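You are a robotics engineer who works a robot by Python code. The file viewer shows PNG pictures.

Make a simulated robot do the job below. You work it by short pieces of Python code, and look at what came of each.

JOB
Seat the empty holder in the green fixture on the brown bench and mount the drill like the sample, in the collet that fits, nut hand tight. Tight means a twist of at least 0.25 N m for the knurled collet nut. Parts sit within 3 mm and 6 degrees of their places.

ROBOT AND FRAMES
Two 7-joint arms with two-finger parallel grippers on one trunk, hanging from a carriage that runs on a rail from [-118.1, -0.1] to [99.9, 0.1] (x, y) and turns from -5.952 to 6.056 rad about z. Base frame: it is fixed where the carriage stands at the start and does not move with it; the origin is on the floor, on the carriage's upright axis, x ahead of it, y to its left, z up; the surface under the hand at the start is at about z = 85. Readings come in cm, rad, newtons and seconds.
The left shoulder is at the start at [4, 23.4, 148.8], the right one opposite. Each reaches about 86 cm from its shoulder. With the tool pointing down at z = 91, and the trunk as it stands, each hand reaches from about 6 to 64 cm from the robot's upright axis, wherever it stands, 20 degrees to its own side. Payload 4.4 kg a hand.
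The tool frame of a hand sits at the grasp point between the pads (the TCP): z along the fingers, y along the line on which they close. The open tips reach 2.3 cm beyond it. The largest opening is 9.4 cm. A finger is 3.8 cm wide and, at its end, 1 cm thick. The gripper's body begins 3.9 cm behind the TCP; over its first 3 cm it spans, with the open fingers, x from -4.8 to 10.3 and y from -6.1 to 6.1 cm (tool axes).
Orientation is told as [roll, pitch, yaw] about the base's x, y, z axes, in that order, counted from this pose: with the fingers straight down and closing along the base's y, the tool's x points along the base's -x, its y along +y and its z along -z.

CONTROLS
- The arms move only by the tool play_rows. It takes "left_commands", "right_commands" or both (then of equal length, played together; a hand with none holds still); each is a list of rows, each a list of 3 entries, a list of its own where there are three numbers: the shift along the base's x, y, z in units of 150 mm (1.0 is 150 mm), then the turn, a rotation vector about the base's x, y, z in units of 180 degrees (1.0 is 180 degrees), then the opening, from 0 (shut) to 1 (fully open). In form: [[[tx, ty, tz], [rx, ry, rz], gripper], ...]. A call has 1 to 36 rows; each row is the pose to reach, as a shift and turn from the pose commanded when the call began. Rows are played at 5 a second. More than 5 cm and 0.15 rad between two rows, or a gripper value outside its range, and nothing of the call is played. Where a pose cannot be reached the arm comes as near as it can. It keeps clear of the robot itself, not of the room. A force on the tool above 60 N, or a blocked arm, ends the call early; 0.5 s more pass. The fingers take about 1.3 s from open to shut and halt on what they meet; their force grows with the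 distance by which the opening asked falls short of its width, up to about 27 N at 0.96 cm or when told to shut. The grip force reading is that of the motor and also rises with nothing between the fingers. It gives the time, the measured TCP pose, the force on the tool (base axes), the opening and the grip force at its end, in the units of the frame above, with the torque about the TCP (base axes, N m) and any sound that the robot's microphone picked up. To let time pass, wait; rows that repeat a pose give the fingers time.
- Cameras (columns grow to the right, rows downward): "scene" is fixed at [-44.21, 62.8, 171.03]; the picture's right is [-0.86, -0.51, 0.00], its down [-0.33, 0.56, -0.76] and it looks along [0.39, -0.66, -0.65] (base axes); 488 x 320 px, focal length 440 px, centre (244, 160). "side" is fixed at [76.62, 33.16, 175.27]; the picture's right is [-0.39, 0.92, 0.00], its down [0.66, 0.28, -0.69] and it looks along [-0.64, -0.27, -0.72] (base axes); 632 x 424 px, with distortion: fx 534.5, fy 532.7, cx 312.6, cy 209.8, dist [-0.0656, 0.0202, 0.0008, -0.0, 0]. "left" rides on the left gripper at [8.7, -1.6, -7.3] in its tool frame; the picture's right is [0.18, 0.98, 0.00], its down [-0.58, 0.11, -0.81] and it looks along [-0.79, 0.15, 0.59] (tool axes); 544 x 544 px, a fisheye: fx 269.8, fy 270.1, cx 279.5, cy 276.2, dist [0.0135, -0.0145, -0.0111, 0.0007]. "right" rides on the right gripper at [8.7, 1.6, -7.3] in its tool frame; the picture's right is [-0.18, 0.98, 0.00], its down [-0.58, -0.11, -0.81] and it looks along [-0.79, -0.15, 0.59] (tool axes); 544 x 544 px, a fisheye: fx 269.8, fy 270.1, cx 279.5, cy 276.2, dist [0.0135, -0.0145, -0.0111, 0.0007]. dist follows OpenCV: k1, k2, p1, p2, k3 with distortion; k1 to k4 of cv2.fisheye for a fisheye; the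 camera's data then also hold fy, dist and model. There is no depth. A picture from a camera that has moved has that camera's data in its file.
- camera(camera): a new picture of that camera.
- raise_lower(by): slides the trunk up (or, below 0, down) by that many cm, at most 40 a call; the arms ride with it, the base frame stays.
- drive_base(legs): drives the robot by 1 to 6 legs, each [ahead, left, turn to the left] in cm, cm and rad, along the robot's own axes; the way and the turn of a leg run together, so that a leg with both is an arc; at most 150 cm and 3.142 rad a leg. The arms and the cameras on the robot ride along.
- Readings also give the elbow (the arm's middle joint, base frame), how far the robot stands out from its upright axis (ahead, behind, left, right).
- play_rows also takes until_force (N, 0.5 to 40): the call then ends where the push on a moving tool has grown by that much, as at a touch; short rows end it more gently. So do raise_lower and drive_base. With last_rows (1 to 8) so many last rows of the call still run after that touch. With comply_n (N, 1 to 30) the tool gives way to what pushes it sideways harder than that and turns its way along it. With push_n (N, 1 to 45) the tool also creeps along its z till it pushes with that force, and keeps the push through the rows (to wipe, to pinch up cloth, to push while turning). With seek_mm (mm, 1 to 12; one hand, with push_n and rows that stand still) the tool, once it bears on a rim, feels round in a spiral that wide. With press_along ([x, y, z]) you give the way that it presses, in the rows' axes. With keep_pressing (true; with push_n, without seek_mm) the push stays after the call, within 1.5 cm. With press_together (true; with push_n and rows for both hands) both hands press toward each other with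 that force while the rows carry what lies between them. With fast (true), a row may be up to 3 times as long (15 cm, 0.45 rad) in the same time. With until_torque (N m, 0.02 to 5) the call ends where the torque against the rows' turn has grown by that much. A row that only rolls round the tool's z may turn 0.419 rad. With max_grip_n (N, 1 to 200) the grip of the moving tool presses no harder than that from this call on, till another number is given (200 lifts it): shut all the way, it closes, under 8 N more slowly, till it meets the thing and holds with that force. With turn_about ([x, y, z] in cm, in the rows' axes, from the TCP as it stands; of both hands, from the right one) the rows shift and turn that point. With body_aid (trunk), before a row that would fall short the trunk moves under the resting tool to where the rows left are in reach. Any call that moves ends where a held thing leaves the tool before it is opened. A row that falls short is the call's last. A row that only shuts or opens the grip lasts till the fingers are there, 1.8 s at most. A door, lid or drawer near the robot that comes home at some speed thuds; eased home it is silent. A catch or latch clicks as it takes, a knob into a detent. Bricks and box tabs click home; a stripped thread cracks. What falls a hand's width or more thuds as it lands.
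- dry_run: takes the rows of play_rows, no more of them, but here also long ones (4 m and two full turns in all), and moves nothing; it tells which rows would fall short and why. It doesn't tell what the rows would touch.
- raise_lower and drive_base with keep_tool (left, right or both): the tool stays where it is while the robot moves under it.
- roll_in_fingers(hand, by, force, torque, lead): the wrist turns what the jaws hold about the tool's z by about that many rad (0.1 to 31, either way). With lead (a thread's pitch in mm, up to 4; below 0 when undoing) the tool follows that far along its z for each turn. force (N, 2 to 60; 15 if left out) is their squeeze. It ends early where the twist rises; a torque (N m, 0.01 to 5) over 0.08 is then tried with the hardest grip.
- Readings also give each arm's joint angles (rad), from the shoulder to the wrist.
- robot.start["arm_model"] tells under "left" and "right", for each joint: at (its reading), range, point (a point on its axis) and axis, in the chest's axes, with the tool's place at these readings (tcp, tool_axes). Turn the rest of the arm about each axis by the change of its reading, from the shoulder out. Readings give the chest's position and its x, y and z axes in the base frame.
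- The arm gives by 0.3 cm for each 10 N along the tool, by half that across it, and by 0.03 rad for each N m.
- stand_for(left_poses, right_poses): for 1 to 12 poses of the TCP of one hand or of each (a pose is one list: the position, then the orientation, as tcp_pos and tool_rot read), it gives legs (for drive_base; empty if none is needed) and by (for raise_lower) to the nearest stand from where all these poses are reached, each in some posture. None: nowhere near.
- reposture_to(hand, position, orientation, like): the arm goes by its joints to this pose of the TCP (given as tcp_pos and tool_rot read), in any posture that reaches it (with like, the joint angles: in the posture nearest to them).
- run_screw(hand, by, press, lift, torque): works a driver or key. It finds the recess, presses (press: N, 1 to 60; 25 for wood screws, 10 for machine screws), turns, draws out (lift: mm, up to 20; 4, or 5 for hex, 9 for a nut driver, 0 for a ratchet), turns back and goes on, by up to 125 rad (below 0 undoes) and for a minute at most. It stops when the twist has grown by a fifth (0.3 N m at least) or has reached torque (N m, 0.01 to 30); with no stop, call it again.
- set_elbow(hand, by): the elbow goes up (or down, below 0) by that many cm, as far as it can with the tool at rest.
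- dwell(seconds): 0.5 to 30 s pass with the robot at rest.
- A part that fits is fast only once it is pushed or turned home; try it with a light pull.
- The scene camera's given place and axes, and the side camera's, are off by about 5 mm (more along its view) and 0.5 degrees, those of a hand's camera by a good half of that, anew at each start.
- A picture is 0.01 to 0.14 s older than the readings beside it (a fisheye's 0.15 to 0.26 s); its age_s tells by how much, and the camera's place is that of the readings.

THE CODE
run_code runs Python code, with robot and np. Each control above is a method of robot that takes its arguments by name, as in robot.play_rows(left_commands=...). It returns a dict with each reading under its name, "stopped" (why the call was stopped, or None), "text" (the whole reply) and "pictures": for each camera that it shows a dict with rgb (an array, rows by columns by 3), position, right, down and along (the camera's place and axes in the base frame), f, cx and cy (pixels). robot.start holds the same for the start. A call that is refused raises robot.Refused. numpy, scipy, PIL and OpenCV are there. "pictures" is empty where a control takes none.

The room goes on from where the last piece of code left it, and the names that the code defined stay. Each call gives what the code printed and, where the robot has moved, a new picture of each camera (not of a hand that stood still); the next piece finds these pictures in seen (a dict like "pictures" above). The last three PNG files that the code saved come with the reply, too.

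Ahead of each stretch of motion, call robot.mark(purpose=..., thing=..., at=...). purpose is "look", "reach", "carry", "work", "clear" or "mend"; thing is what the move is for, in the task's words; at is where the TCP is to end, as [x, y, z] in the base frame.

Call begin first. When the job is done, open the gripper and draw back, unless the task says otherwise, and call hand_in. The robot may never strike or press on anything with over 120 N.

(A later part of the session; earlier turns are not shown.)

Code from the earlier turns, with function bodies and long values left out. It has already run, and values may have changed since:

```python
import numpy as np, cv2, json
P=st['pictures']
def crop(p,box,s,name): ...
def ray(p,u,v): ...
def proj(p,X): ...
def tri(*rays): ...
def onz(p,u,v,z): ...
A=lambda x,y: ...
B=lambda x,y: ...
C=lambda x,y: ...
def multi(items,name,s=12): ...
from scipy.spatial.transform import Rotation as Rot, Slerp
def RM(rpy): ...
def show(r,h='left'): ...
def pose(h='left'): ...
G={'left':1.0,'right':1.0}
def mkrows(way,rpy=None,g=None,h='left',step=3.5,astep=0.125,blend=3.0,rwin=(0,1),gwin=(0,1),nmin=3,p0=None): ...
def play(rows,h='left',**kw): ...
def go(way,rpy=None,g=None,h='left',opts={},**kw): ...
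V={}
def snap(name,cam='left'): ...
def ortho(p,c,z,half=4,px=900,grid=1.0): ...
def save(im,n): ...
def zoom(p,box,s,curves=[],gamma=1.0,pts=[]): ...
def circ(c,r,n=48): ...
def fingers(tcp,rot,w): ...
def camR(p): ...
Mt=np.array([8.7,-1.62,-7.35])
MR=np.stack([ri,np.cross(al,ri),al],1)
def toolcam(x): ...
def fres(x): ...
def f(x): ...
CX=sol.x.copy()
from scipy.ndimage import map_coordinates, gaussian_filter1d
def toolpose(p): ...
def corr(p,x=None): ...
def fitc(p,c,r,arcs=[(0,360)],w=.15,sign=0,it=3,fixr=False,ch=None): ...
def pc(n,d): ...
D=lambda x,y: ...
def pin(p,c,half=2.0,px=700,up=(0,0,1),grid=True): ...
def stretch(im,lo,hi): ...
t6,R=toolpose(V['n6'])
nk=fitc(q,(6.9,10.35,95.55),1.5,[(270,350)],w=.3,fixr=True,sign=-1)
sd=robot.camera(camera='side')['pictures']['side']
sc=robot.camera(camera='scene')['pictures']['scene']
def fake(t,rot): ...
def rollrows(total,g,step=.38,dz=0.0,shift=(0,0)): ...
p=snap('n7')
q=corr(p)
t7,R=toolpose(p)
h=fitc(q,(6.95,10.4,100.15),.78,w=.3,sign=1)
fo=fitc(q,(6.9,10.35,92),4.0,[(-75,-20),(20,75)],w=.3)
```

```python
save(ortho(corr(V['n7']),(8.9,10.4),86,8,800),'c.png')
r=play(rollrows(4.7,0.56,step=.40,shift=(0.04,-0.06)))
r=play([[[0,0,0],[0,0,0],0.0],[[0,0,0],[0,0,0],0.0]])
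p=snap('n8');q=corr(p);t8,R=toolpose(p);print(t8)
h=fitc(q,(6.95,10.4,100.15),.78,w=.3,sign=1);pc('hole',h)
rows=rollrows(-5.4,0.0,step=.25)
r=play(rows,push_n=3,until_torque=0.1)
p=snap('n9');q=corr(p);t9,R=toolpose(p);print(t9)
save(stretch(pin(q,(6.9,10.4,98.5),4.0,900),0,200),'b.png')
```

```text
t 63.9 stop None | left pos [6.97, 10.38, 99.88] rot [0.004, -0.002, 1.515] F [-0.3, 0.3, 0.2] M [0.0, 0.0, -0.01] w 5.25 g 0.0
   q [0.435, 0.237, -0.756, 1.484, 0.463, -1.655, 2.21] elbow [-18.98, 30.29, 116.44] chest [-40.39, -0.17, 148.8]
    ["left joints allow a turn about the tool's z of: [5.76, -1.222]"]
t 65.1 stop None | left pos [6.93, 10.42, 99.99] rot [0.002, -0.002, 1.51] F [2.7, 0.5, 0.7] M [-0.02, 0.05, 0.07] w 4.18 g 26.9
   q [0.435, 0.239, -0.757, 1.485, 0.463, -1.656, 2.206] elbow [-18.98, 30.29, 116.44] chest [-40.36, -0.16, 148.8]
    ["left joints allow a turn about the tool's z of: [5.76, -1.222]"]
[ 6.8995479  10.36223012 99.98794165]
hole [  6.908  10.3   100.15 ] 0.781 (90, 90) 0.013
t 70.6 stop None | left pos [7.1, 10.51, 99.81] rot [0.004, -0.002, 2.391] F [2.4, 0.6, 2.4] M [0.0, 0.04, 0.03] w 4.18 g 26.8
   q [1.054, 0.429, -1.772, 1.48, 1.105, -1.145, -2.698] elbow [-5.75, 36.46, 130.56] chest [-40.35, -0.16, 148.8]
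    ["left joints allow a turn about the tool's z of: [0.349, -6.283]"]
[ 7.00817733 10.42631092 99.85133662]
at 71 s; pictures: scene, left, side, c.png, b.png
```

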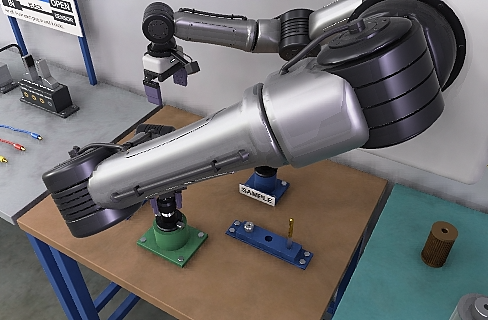

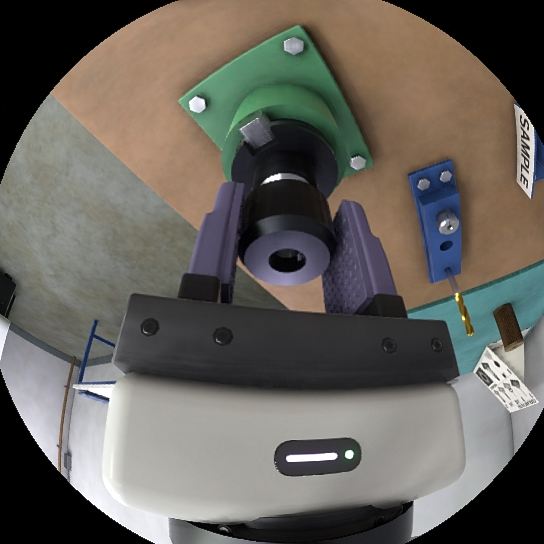

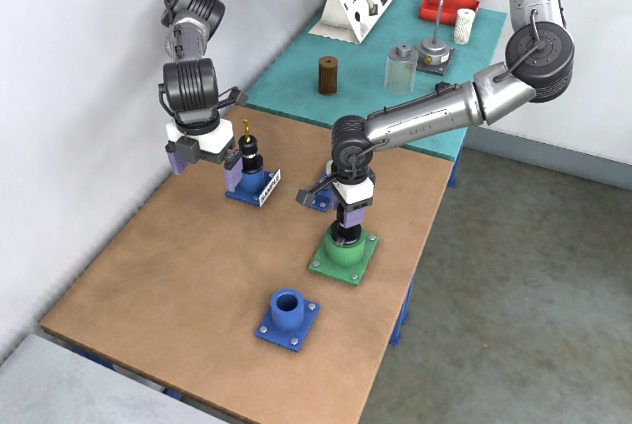

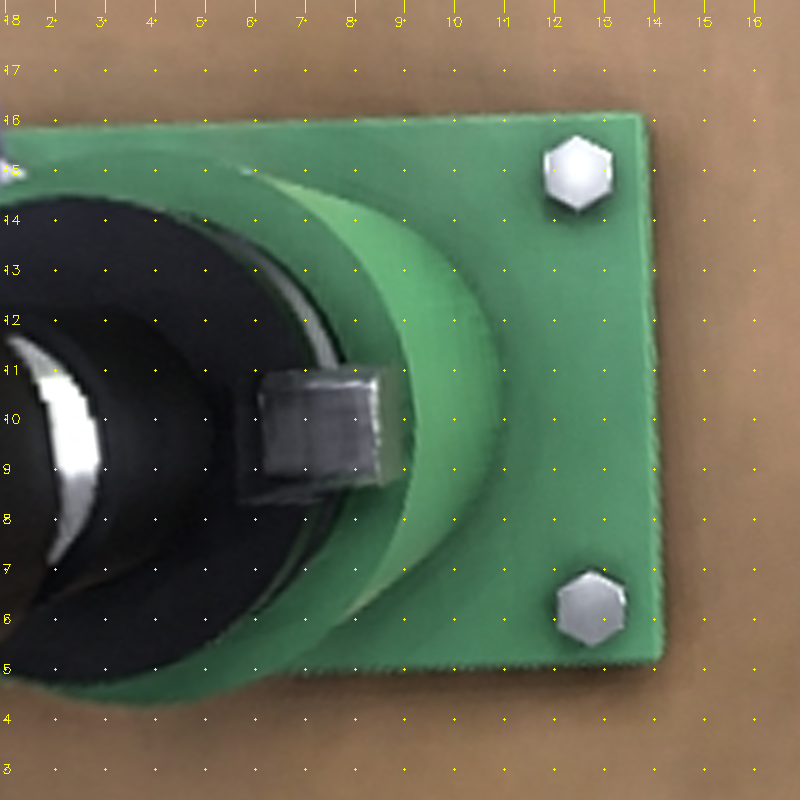

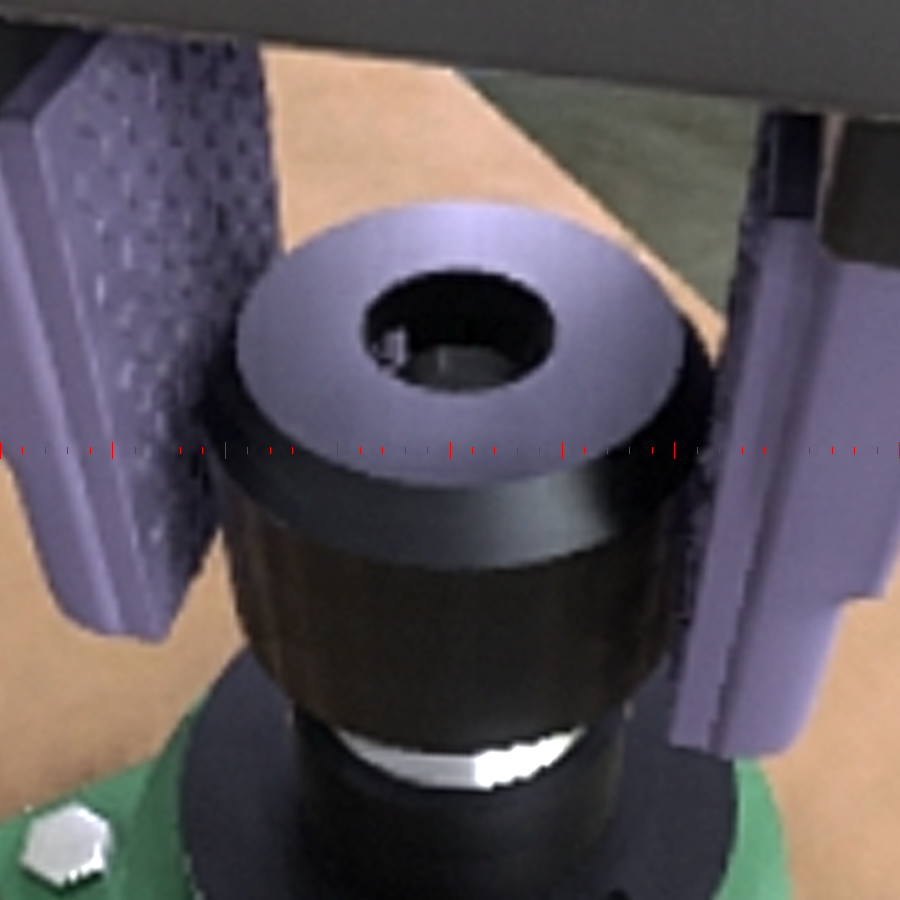

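```python
r=play([[[0,0,0],[0,0,0],0.56]]+rollrows(5.4,0.56,step=.40,shift=(0.08,0.0)))
r=play([[[0,0,0],[0,0,0],0.0],[[0,0,0],[0,0,0],0.0]])
p=snap('n10');q=corr(p);t,R=toolpose(p);print(t)
h=fitc(q,(6.95,10.4,100.0),.78,w=.3,sign=1);pc('hole',h)
r=play(rollrows(-5.4,0.0,step=.2),push_n=3,until_torque=0.1)
p=snap('n11');q=corr(p);t,R=toolpose(p);print(t)
save(stretch(pin(q,(6.9,10.4,98.5),4.0,900),0,200),'b.png')
```

```text
t 74.9 stop None | left pos [6.96, 10.56, 99.71] rot [0.005, 0.004, 1.511] F [0.6, -0.4, 0.3] M [-0.01, 0.04, 0.01] w 5.28 g 0.0
   q [0.379, 0.173, -0.642, 1.475, 0.365, -1.686, 2.115] elbow [-20.45, 28.6, 115.14] chest [-40.39, -0.17, 148.84]
    ["left joints allow a turn about the tool's z of: [5.76, -1.222]"]
t 76.1 stop None | left pos [6.97, 10.58, 99.7] rot [0.005, 0.002, 1.51] F [-0.2, 0.0, -0.6] M [0.01, -0.03, 0.01] w 4.21 g 27.1
   q [0.379, 0.173, -0.642, 1.475, 0.363, -1.686, 2.114] elbow [-20.45, 28.6, 115.14] chest [-40.38, -0.17, 148.84]
    ["left joints allow a turn about the tool's z of: [5.76, -1.222]"]
[ 6.96911396 10.42597321 99.76206077]
hole [  6.961  10.474 100.   ] 0.795 (90, 90) 0.014
t 83.0 stop None | left pos [6.96, 10.58, 99.5] rot [0.003, -0.002, 2.386] F [0.0, 1.9, 3.0] M [0.05, -0.04, 0.03] w 4.21 g 27.0
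   q [1.014, 0.433, -1.716, 1.47, 1.075, -1.173, -2.726] elbow [-7.17, 36.53, 129.61] chest [-40.37, -0.16, 148.84]
    ["left joints allow a turn about the tool's z of: [0.349, -6.283]"]
[ 6.96833469 10.47088009 99.5471713 ]
at 83 s; pictures: scene, side, b.png
```

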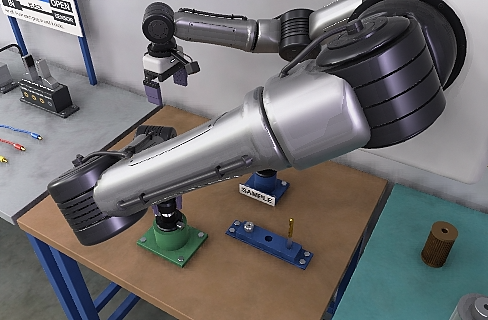

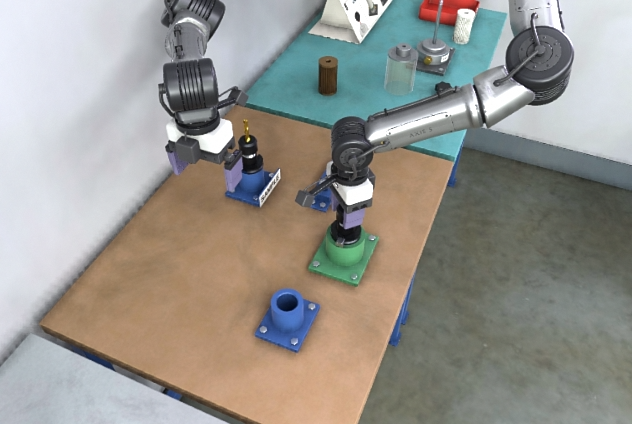

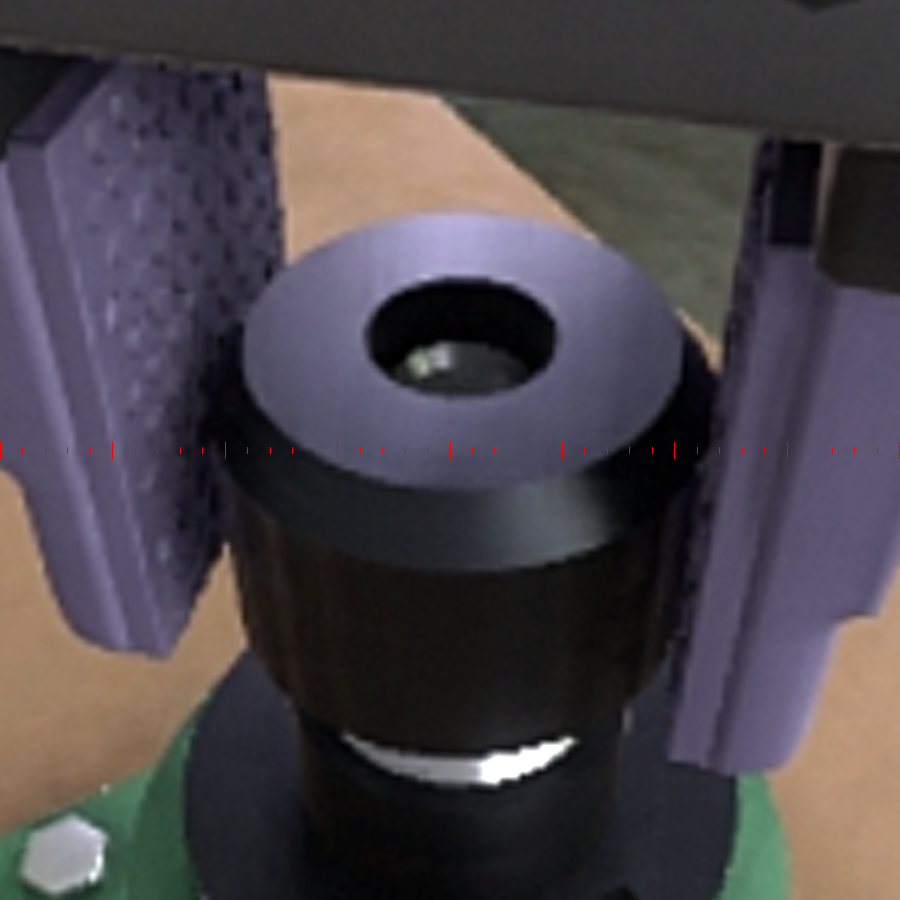

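```python
def gaps(k):
    q=corr(V[k]);t,R=toolpose(V[k]);az=np.degrees(np.arctan2(*(q['position']-t)[1::-1]))
    top=fitc(q,(6.95,10.42,100.0),1.78,[(az+130,az+230),(az-50,az+50)],w=.25)
    cam=q['position'];s=1.785/top['r'];c=cam+(top['c']-cam)*s
    out=[c[2]]
    for r_,z0,sg in((2.12,c[2]-3,1),(1.5,95.6,-1)):
        zs=np.linspace(z0-.5,z0+.5,101);a=np.radians(az+np.arange(-20,21,4));I=[]
        for z in zs:
            uv=proj(q,np.stack([c[0]+r_*np.cos(a),c[1]+r_*np.sin(a),np.full(len(a),z)],1))
            I.append(np.minimum(map_coordinates(q['rgb'].astype(float).mean(2),[uv[:,1],uv[:,0]],order=1),150).mean())
        d=gaussian_filter1d(np.array(I),2,order=1)*-sg;out.append(zs[d.argmax()])
    print(k,c.round(2),round(top['r'],3),'top,bottom,foot',np.round(out,2),'gap',round(out[1]-out[2],2),'top-foot',round(out[0]-out[2],2))
for k in('n6','n8','n9','n10','n11'):gaps(k)
```

```text
n6 [  7.07  10.31 100.25] 1.844 top,bottom,foot [100.25  97.4   95.74] gap 1.66 top-foot 4.51
n8 [  6.91  10.31 100.14] 1.821 top,bottom,foot [100.14  97.22  95.61] gap 1.61 top-foot 4.53
n9 [  7.06  10.39 100.01] 1.788 top,bottom,foot [100.01  97.15  95.59] gap 1.56 top-foot 4.42
n10 [  6.99  10.38 100.08] 1.805 top,bottom,foot [100.08  97.15  95.71] gap 1.44 top-foot 4.37
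n11 [ 7.01 10.45 99.86] 1.75 top,bottom,foot [99.86 97.01 95.56] gap 1.45 top-foot 4.3
at 83 s; pictures: none, as the robot has not moved
```

```python
r=play([[[0,0,0],[0,0,0],0.56]]+rollrows(5.0,0.56,step=.40,dz=0.3))
r=play([[[0,0,0],[0,0,0],0.0],[[0,0,0],[0,0,0],0.0]],max_grip_n=10)
y0=pose()[1][2]
r=play(rollrows(-5.0,0.0,step=.17,dz=-0.1),until_torque=0.08)
print('turned',(y0-pose()[1][2])%(2*np.pi))
p=snap('n12');q=corr(p);t,R=toolpose(p);print(t);gaps('n12')
save(stretch(pin(q,(6.9,10.4,98.5),4.0,900),0,200),'b.png')
```

```text
t 87.1 stop None | left pos [7.09, 10.29, 99.92] rot [0.001, -0.002, 1.113] F [-0.9, -0.7, 0.2] M [-0.02, 0.01, 0.0] w 5.22 g 0.1
   q [0.386, 0.178, -0.658, 1.475, 0.368, -1.681, 1.73] elbow [-20.32, 28.28, 115.25] chest [-40.39, -0.17, 148.81]
    ["left joints allow a turn about the tool's z of: [5.411, -1.571]"]
t 88.7 stop None | left pos [6.94, 10.39, 99.77] rot [0.001, -0.002, 1.113] F [-1.2, 2.7, 1.0] M [-0.03, -0.01, 0.01] w 4.25 g 8.2
   q [0.384, 0.18, -0.658, 1.477, 0.367, -1.681, 1.728] elbow [-20.32, 28.28, 115.25] chest [-40.4, -0.15, 148.81]
    ["left joints allow a turn about the tool's z of: [5.411, -1.571]"]
t 95.0 stop stopped in row 30 (left hand): the torque grew by the amount asked; the commanded pose is now the measured one | left pos [7.03, 10.46, 99.63] rot [-0.001, 0.0, 3.135] F [0.3, 0.6, -0.6] M [-0.04, 0.01, -0.04] w 4.23 g 7.1
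   q [0.929, 0.44, -1.583, 1.471, 1.0, -1.248, -2.026] elbow [-8.46, 36.6, 127.66] chest [-40.38, -0.17, 148.84]
    ["left joints allow a turn about the tool's z of: [1.047, -5.934]", 'stopped in row 30 (left hand): the torque grew by the amount asked; the commanded pose is now the measured one']
turned 4.261185307179586
[ 7.10751701 10.39175821 99.72700303]
n12 [ 7.1  10.41 99.9 ] 1.759 top,bottom,foot [99.9  97.02 95.69] gap 1.33 top-foot 4.21
at 95 s; pictures: scene, left, side, b.png
```

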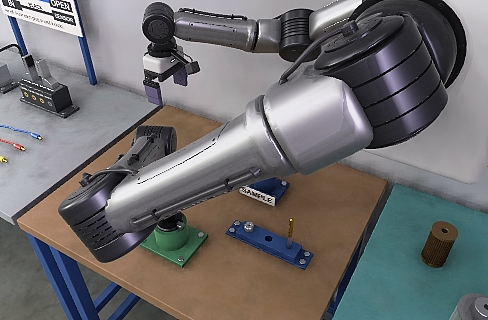

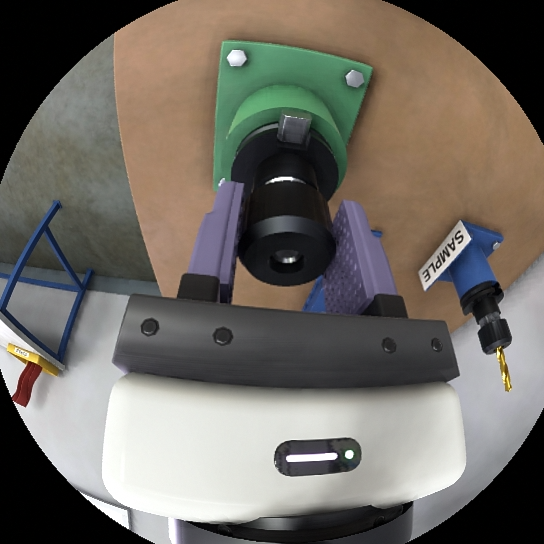

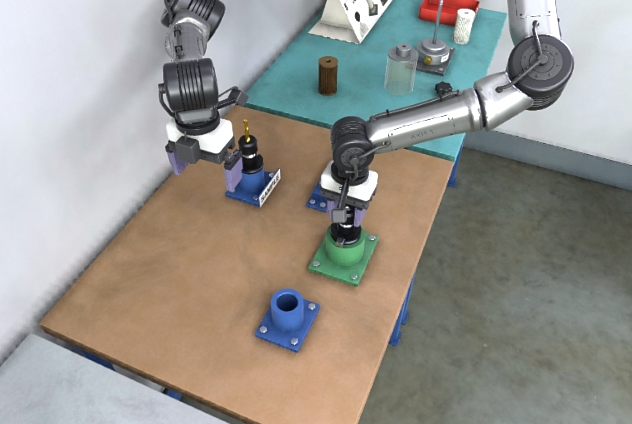

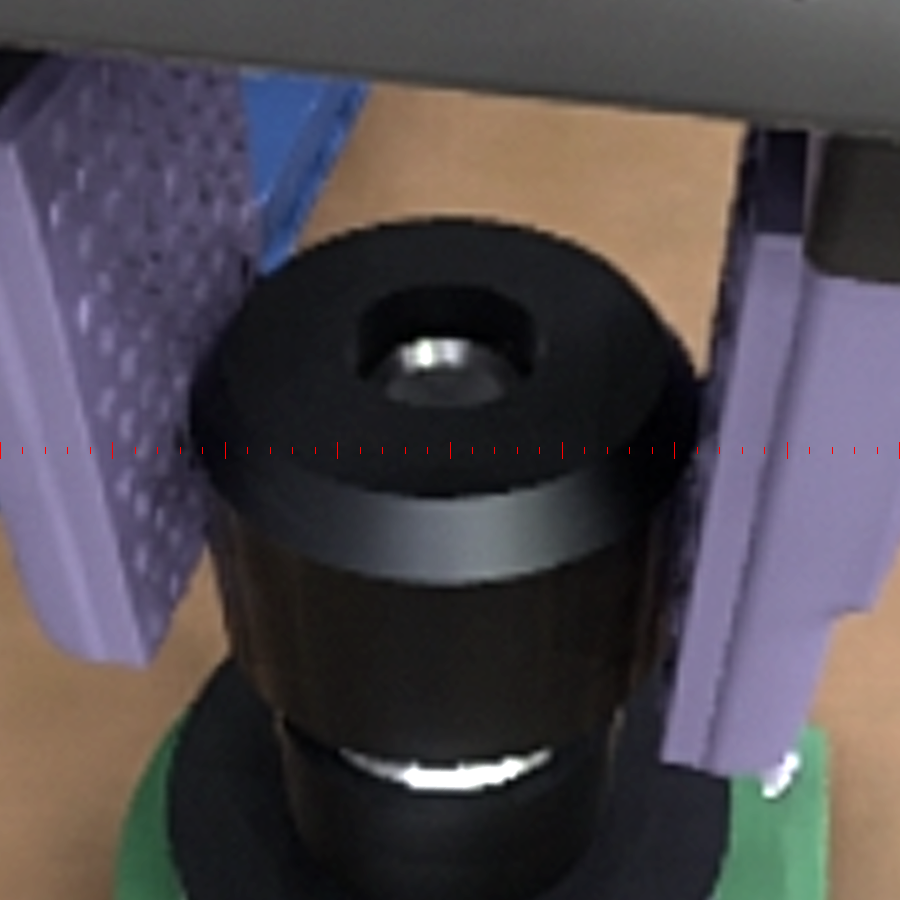

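```python
r=play([[[0,0,0],[0,0,0],0.0]]+rollrows(1.5,0.0,step=.25,dz=0.04),max_grip_n=200)
p=snap('n13');gaps('n13')
robot.mark(purpose='clear',thing='collet nut',at=[6.95,10.4,104.5])
G['left']=0.56
rows=[[[0,0,0],[0,0,0],0.56]]+mkrows([[6.95,10.42,104.3]],[0,0,pose()[1][2]+0.55],0.56,step=1.5,p0=toolpose(p)[0])
r=play(rows)
p=snap('n14');q=corr(p);t,R=toolpose(p);print(t)
h=fitc(q,(6.95,10.4,99.85),.78,w=.25);pc('hole',h)
save(stretch(pin(q,(6.9,10.4,99.0),3.0,900),0,160),'b.png')
```

```text
t 97.2 stop None | left pos [7.14, 10.67, 99.65] rot [-0.001, 0.002, -1.644] F [-2.0, 2.5, -0.1] M [-0.07, -0.04, -0.04] w 4.21 g 26.2
   q [0.737, 0.417, -1.283, 1.477, 0.831, -1.41, -0.644] elbow [-12.2, 36.02, 123.23] chest [-40.4, -0.16, 148.84]
    ["left joints allow a turn about the tool's z of: [2.618, -4.363]"]
n13 [ 7.06 10.59 99.79] 1.732 top,bottom,foot [99.79 96.91 95.55] gap 1.36 top-foot 4.24
t 99.4 stop None | left pos [6.8, 10.34, 104.4] rot [0.003, -0.001, -1.099] F [-0.2, -0.2, -0.2] M [0.01, 0.01, -0.03] w 5.33 g 0.0
   q [0.712, 0.426, -1.161, 1.6, 0.806, -1.562, -0.096] elbow [-12.41, 36.61, 123.06] chest [-40.39, -0.18, 148.82]
    ["left joints allow a turn about the tool's z of: [3.142, -3.84]"]
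[  6.72351822  10.23443932 104.40265807]
hole [ 6.794 10.492 99.85 ] 0.801 (65, 90) 0.018
at 99 s; pictures: scene, left, side, b.png
```

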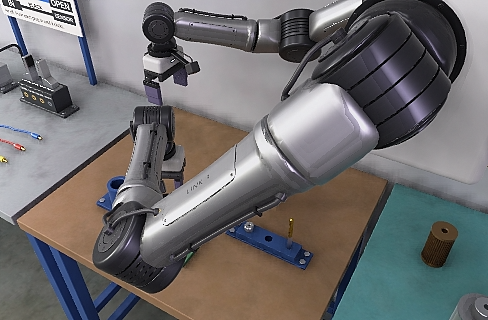

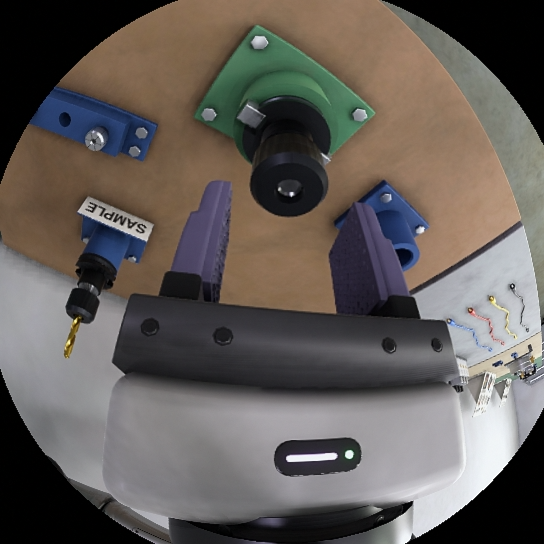

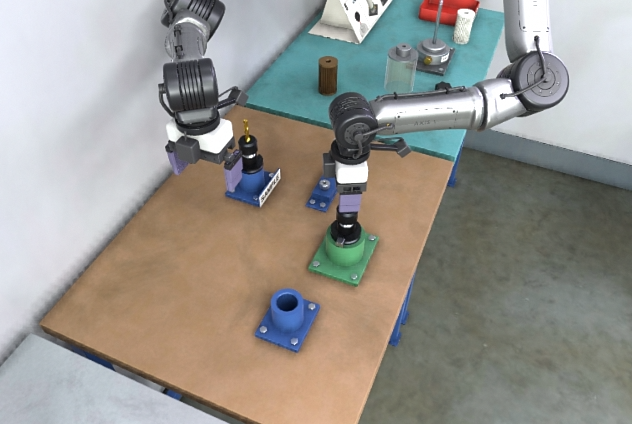

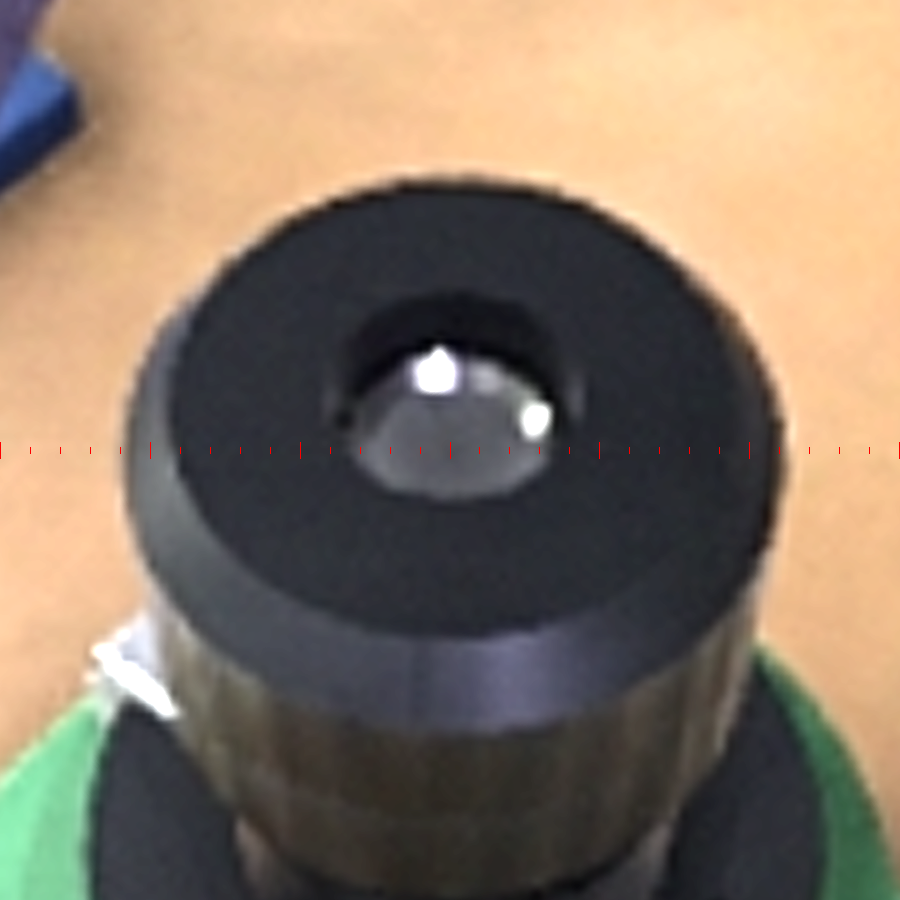

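```python
rows=mkrows([[-19.7,-0.55,102.0]],[0,0,0],0.33,step=3.5,p0=toolpose(V['n14'])[0])
rows.append(rows[-1])
print(len(rows),robot.dry_run(left_commands=rows)['text'])
robot.mark(purpose='reach',thing='drill',at=[-19.7,-0.55,95.4])
r=play(rows)
p=snap('d1');q=corr(p);t,R=toolpose(p);print(t)
save(np.hstack([pin(q,(-19.7,-.55,93.5),4.5,800),ortho(q,(-18.7,-.55),87.5,3.5,800)]),'a.png')
```

```text
12 every row is in reach
t 102.7 stop None | left pos [-19.47, -0.54, 101.9] rot [0.002, -0.003, 0.003] F [0.1, 0.1, 0.7] M [-0.03, -0.03, 0.02] w 3.1 g 0.0
   q [0.136, 0.246, -1.189, 2.028, 0.222, -1.847, 1.246] elbow [-30.37, 29.71, 112.34] chest [-40.39, -0.17, 148.79]
    ["left joints allow a turn about the tool's z of: [5.585, -2.094]"]
[-19.47809686  -0.53599583 101.9308639 ]
at 103 s; pictures: scene, left, side, a.png
```

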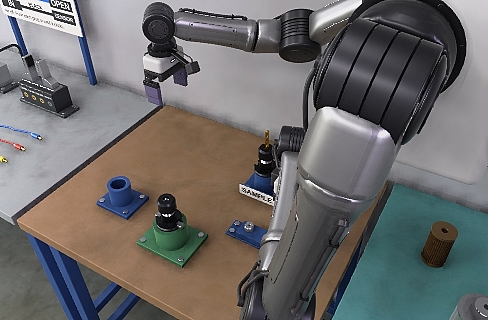

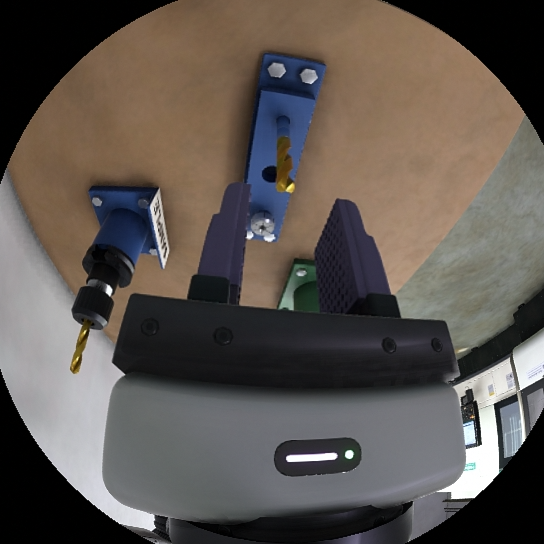

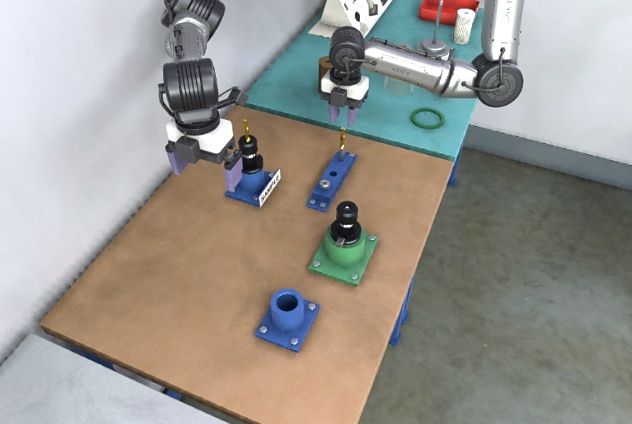

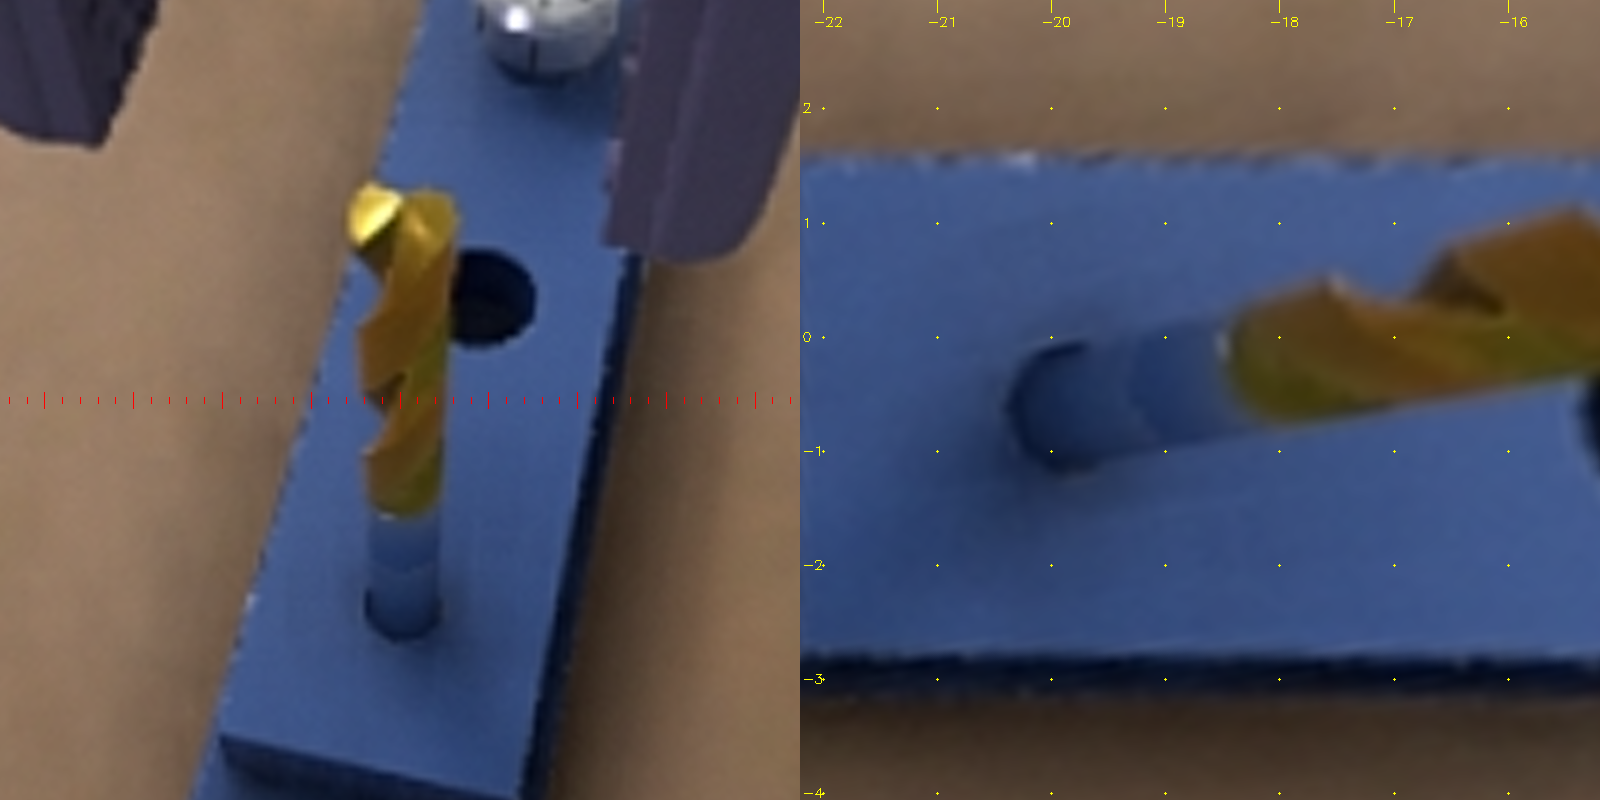

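```python
rows=mkrows([[-19.75,-0.59,99.0],[-19.77,-0.59,95.4]],[0,0,0],0.26,step=1.6,p0=toolpose(V['d1'])[0]);rows.append(rows[-1])
r=play(rows)
p=snap('d2');q=corr(p);t,R=toolpose(p);print(t)
hb=fitc(q,(-19.8,-.6,87.5),.56,[(110,260)],w=.2,sign=1);pc('rack hole',hb)
save(np.hstack([pin(q,(t[0],t[1],93.5),5.5,800),ortho(q,(-18.7,-.55),87.5,3.5,800)]),'a.png')
```

```text
t 104.3 stop None | left pos [-19.74, -0.51, 95.36] rot [-0.006, 0.003, 0.003] F [-0.5, -0.5, 0.0] M [-0.01, -0.01, -0.01] w 2.6 g 0.1
   q [0.115, 0.258, -1.215, 1.85, 0.202, -1.641, 1.23] elbow [-31.29, 30.25, 112.24] chest [-40.39, -0.18, 148.81]
    ["left joints allow a turn about the tool's z of: [5.411, -2.269]"]
[-19.75170877  -0.56611325  95.42616723]
rack hole [-19.907  -0.671  87.5  ] 0.558 (36, 38) 0.012
at 104 s; pictures: scene, left, side, a.png
```

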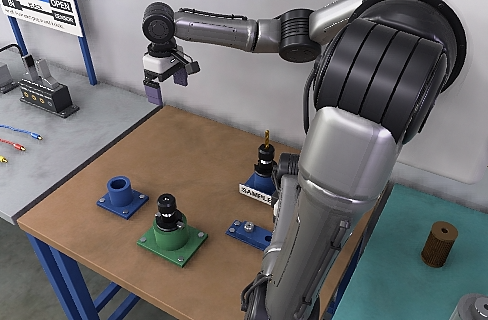

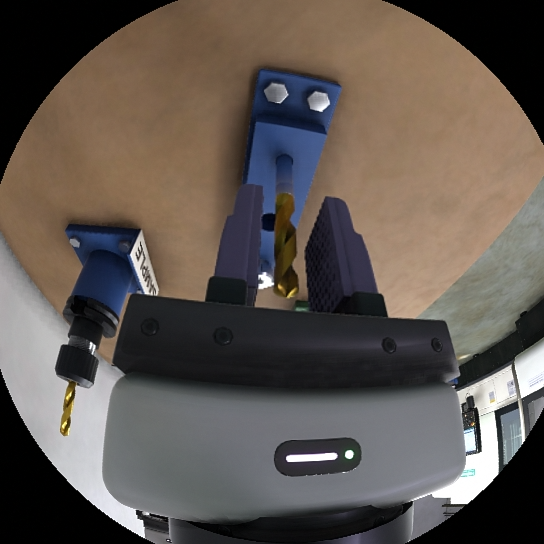

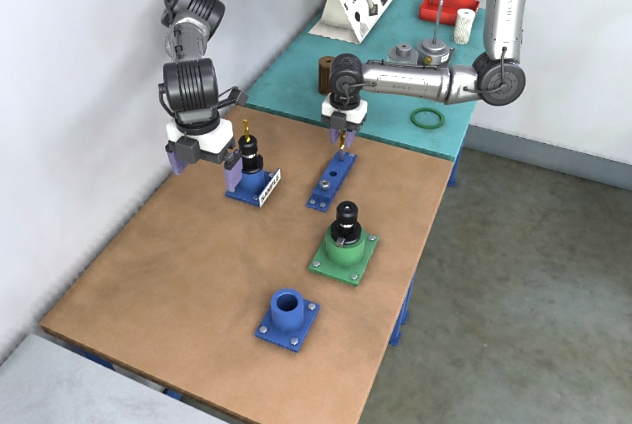

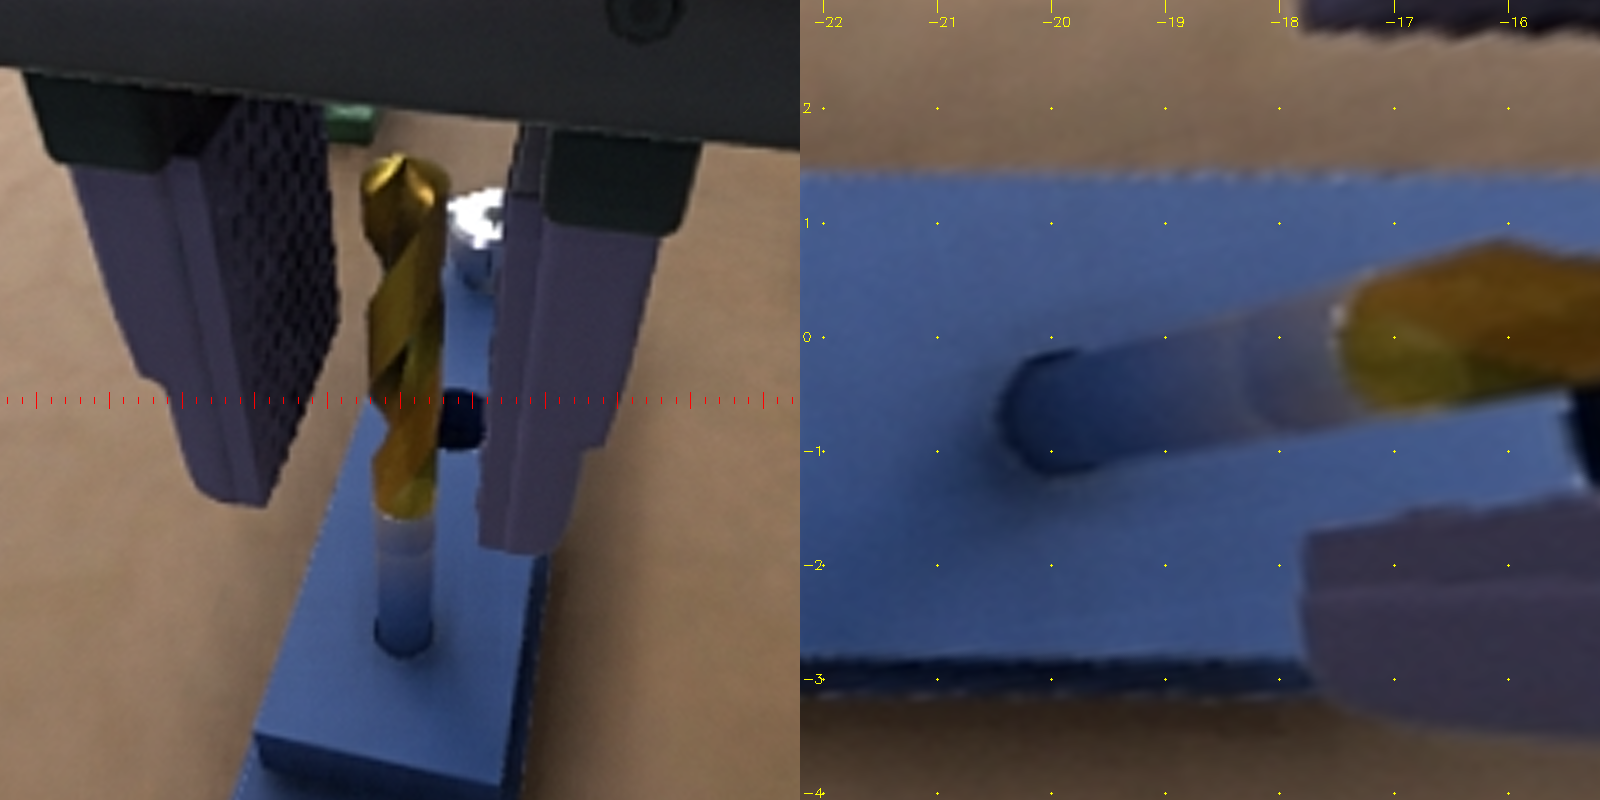

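```python
sh=[-0.04/15,-0.06/15,0]
r=play([[sh,[0,0,0],0.2],[sh,[0,0,0],0.0],[sh,[0,0,0],0.0]])
p=snap('d3');q=corr(p);t,R=toolpose(p);print(t)
if 0.6<r['left_width']<1.2:
    robot.mark(purpose='carry',thing='drill',at=[6.95,10.4,111.3])
    rows=mkrows([[t[0],t[1],110],[-5,5.5,112],[6.95,10.4,111.3]],[0,0,0],0.0,step=3.0,blend=6,p0=t,rwin=(.3,1));rows.append(rows[-1])
    r=play(rows)
    p=snap('d4');q=corr(p);t,R=toolpose(p);print(t)
    save(np.hstack([pin(q,(t[0],t[1],103.5),5.0,800),ortho(q,(6.9,10.4),99.85,3.0,800)]),'a.png')
    sd=robot.camera(camera='side')['pictures']['side'];save(pin(sd,(6.68,11.05,104),7.5,700),'b.png')
```

```text
t 105.6 stop None | left pos [-19.73, -0.5, 95.36] rot [-0.005, 0.002, -0.005] F [-0.5, 0.1, 0.9] M [0.0, 0.01, 0.03] w 0.93 g 26.8
   q [0.117, 0.258, -1.216, 1.85, 0.202, -1.641, 1.223] elbow [-31.0, 30.12, 112.17] chest [-40.38, -0.17, 148.81]
    ["left joints allow a turn about the tool's z of: [5.411, -2.269]"]
[-19.748129   -0.6049775  95.4307989]
t 109.9 stop None | left pos [6.93, 10.41, 111.11] rot [0.0, -0.001, 0.004] F [-0.4, -0.5, -1.6] M [0.01, -0.02, -0.02] w 0.91 g 26.6
   q [0.86, 0.489, -1.229, 1.74, 0.958, -1.634, 1.117] elbow [-9.97, 38.26, 126.86] chest [-40.39, -0.17, 148.79]
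    ["left joints allow a turn about the tool's z of: [4.363, -2.269]"]
[  6.86130704  10.38651779 111.20635853]
at 110 s; pictures: scene, left, side, a.png, b.png
```

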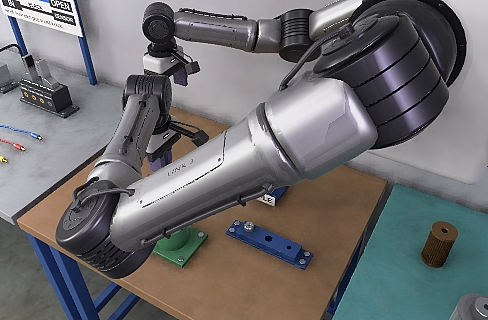

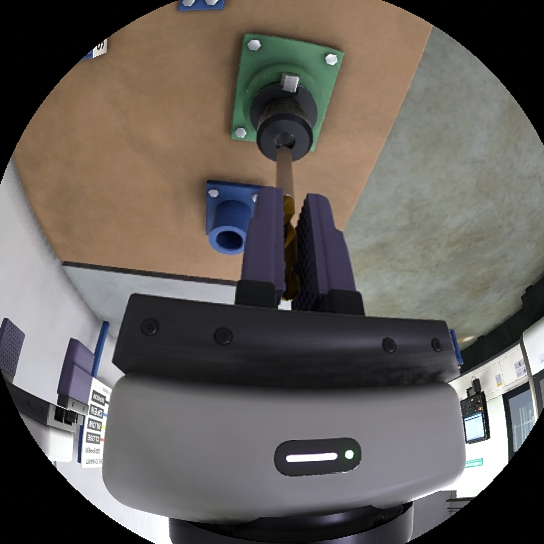

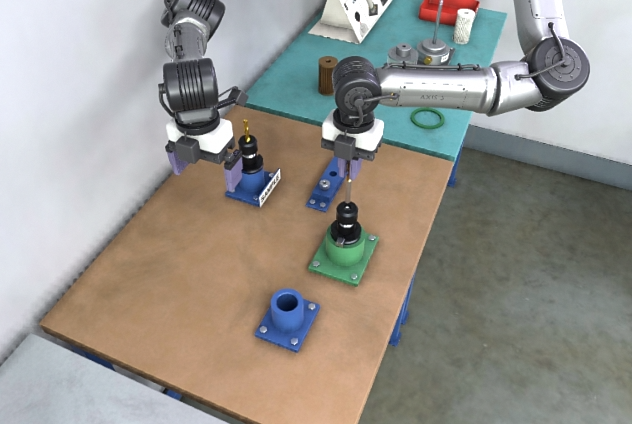

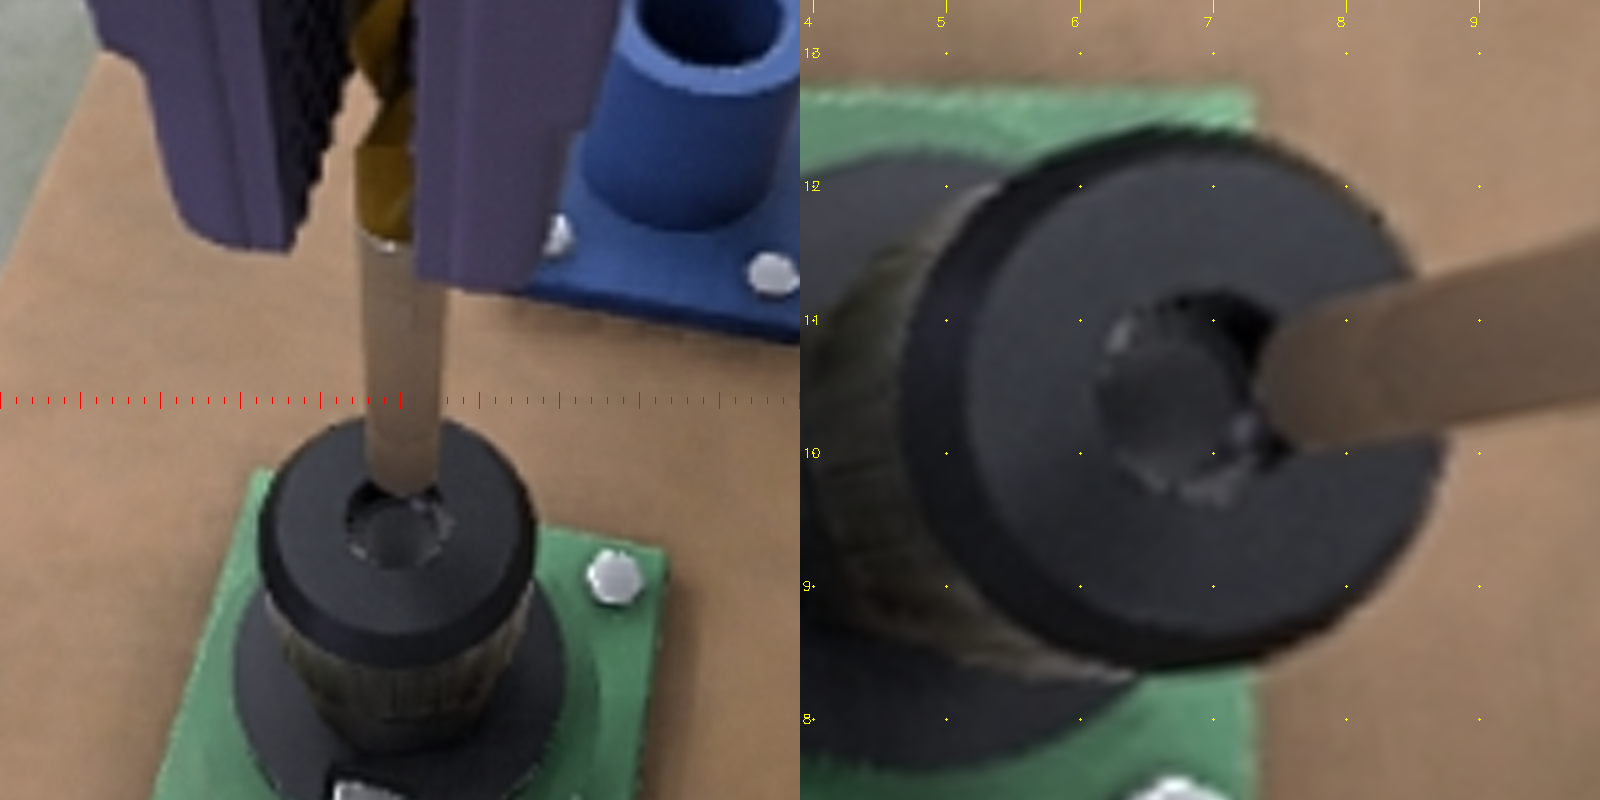

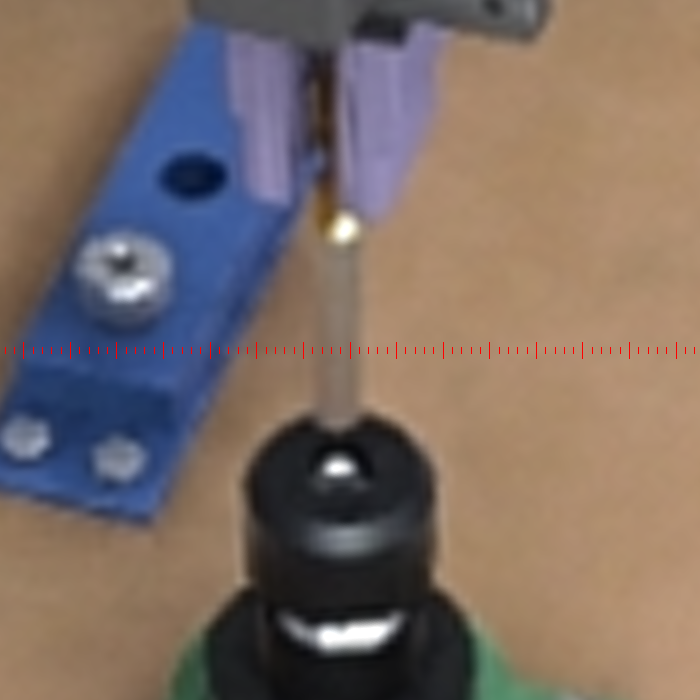

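```python
robot.mark(purpose='carry',thing='drill',at=[6.86,10.44,103.5])
zs=[.4,.9,1.4,1.8,2.1,2.35,2.6,2.85,3.2,3.7,4.2,4.7,5.2,5.7,6.2,6.6,6.9,7.15,7.35,7.55,7.75,7.95,8.15]
rows=[[[0.0,0.05/15,-z/15],[0,0,0],0.0] for z in zs]
r=play(rows,until_force=5)
p=snap('d5');q=corr(p);t,R=toolpose(p);print(t)
save(np.hstack([pin(q,(t[0],t[1],101.5),5.0,800),ortho(q,(6.9,10.4),99.85,3.0,800)]),'a.png')
```

```text
t 115.1 stop stopped in row 23 (left hand): the force on the tool changed by as much as was asked; the commanded pose now lies on the row's line, as far along as the tool got | left pos [6.9, 10.42, 103.45] rot [0.0, 0.001, 0.004] F [-0.7, 0.5, -0.1] M [0.02, 0.07, 0.02] w 0.91 g 26.9
   q [0.775, 0.449, -1.271, 1.578, 0.867, -1.487, 1.044] elbow [-11.45, 37.23, 124.24] chest [-40.39, -0.17, 148.79]
    ["left joints allow a turn about the tool's z of: [4.363, -2.793]", "stopped in row 23 (left hand): the force on the tool changed by as much as was asked; the commanded pose now lies on the row's line, as far along as the tool got"]
[  6.84823795  10.37390692 103.47348748]
at 115 s; pictures: scene, left, side, a.png
```

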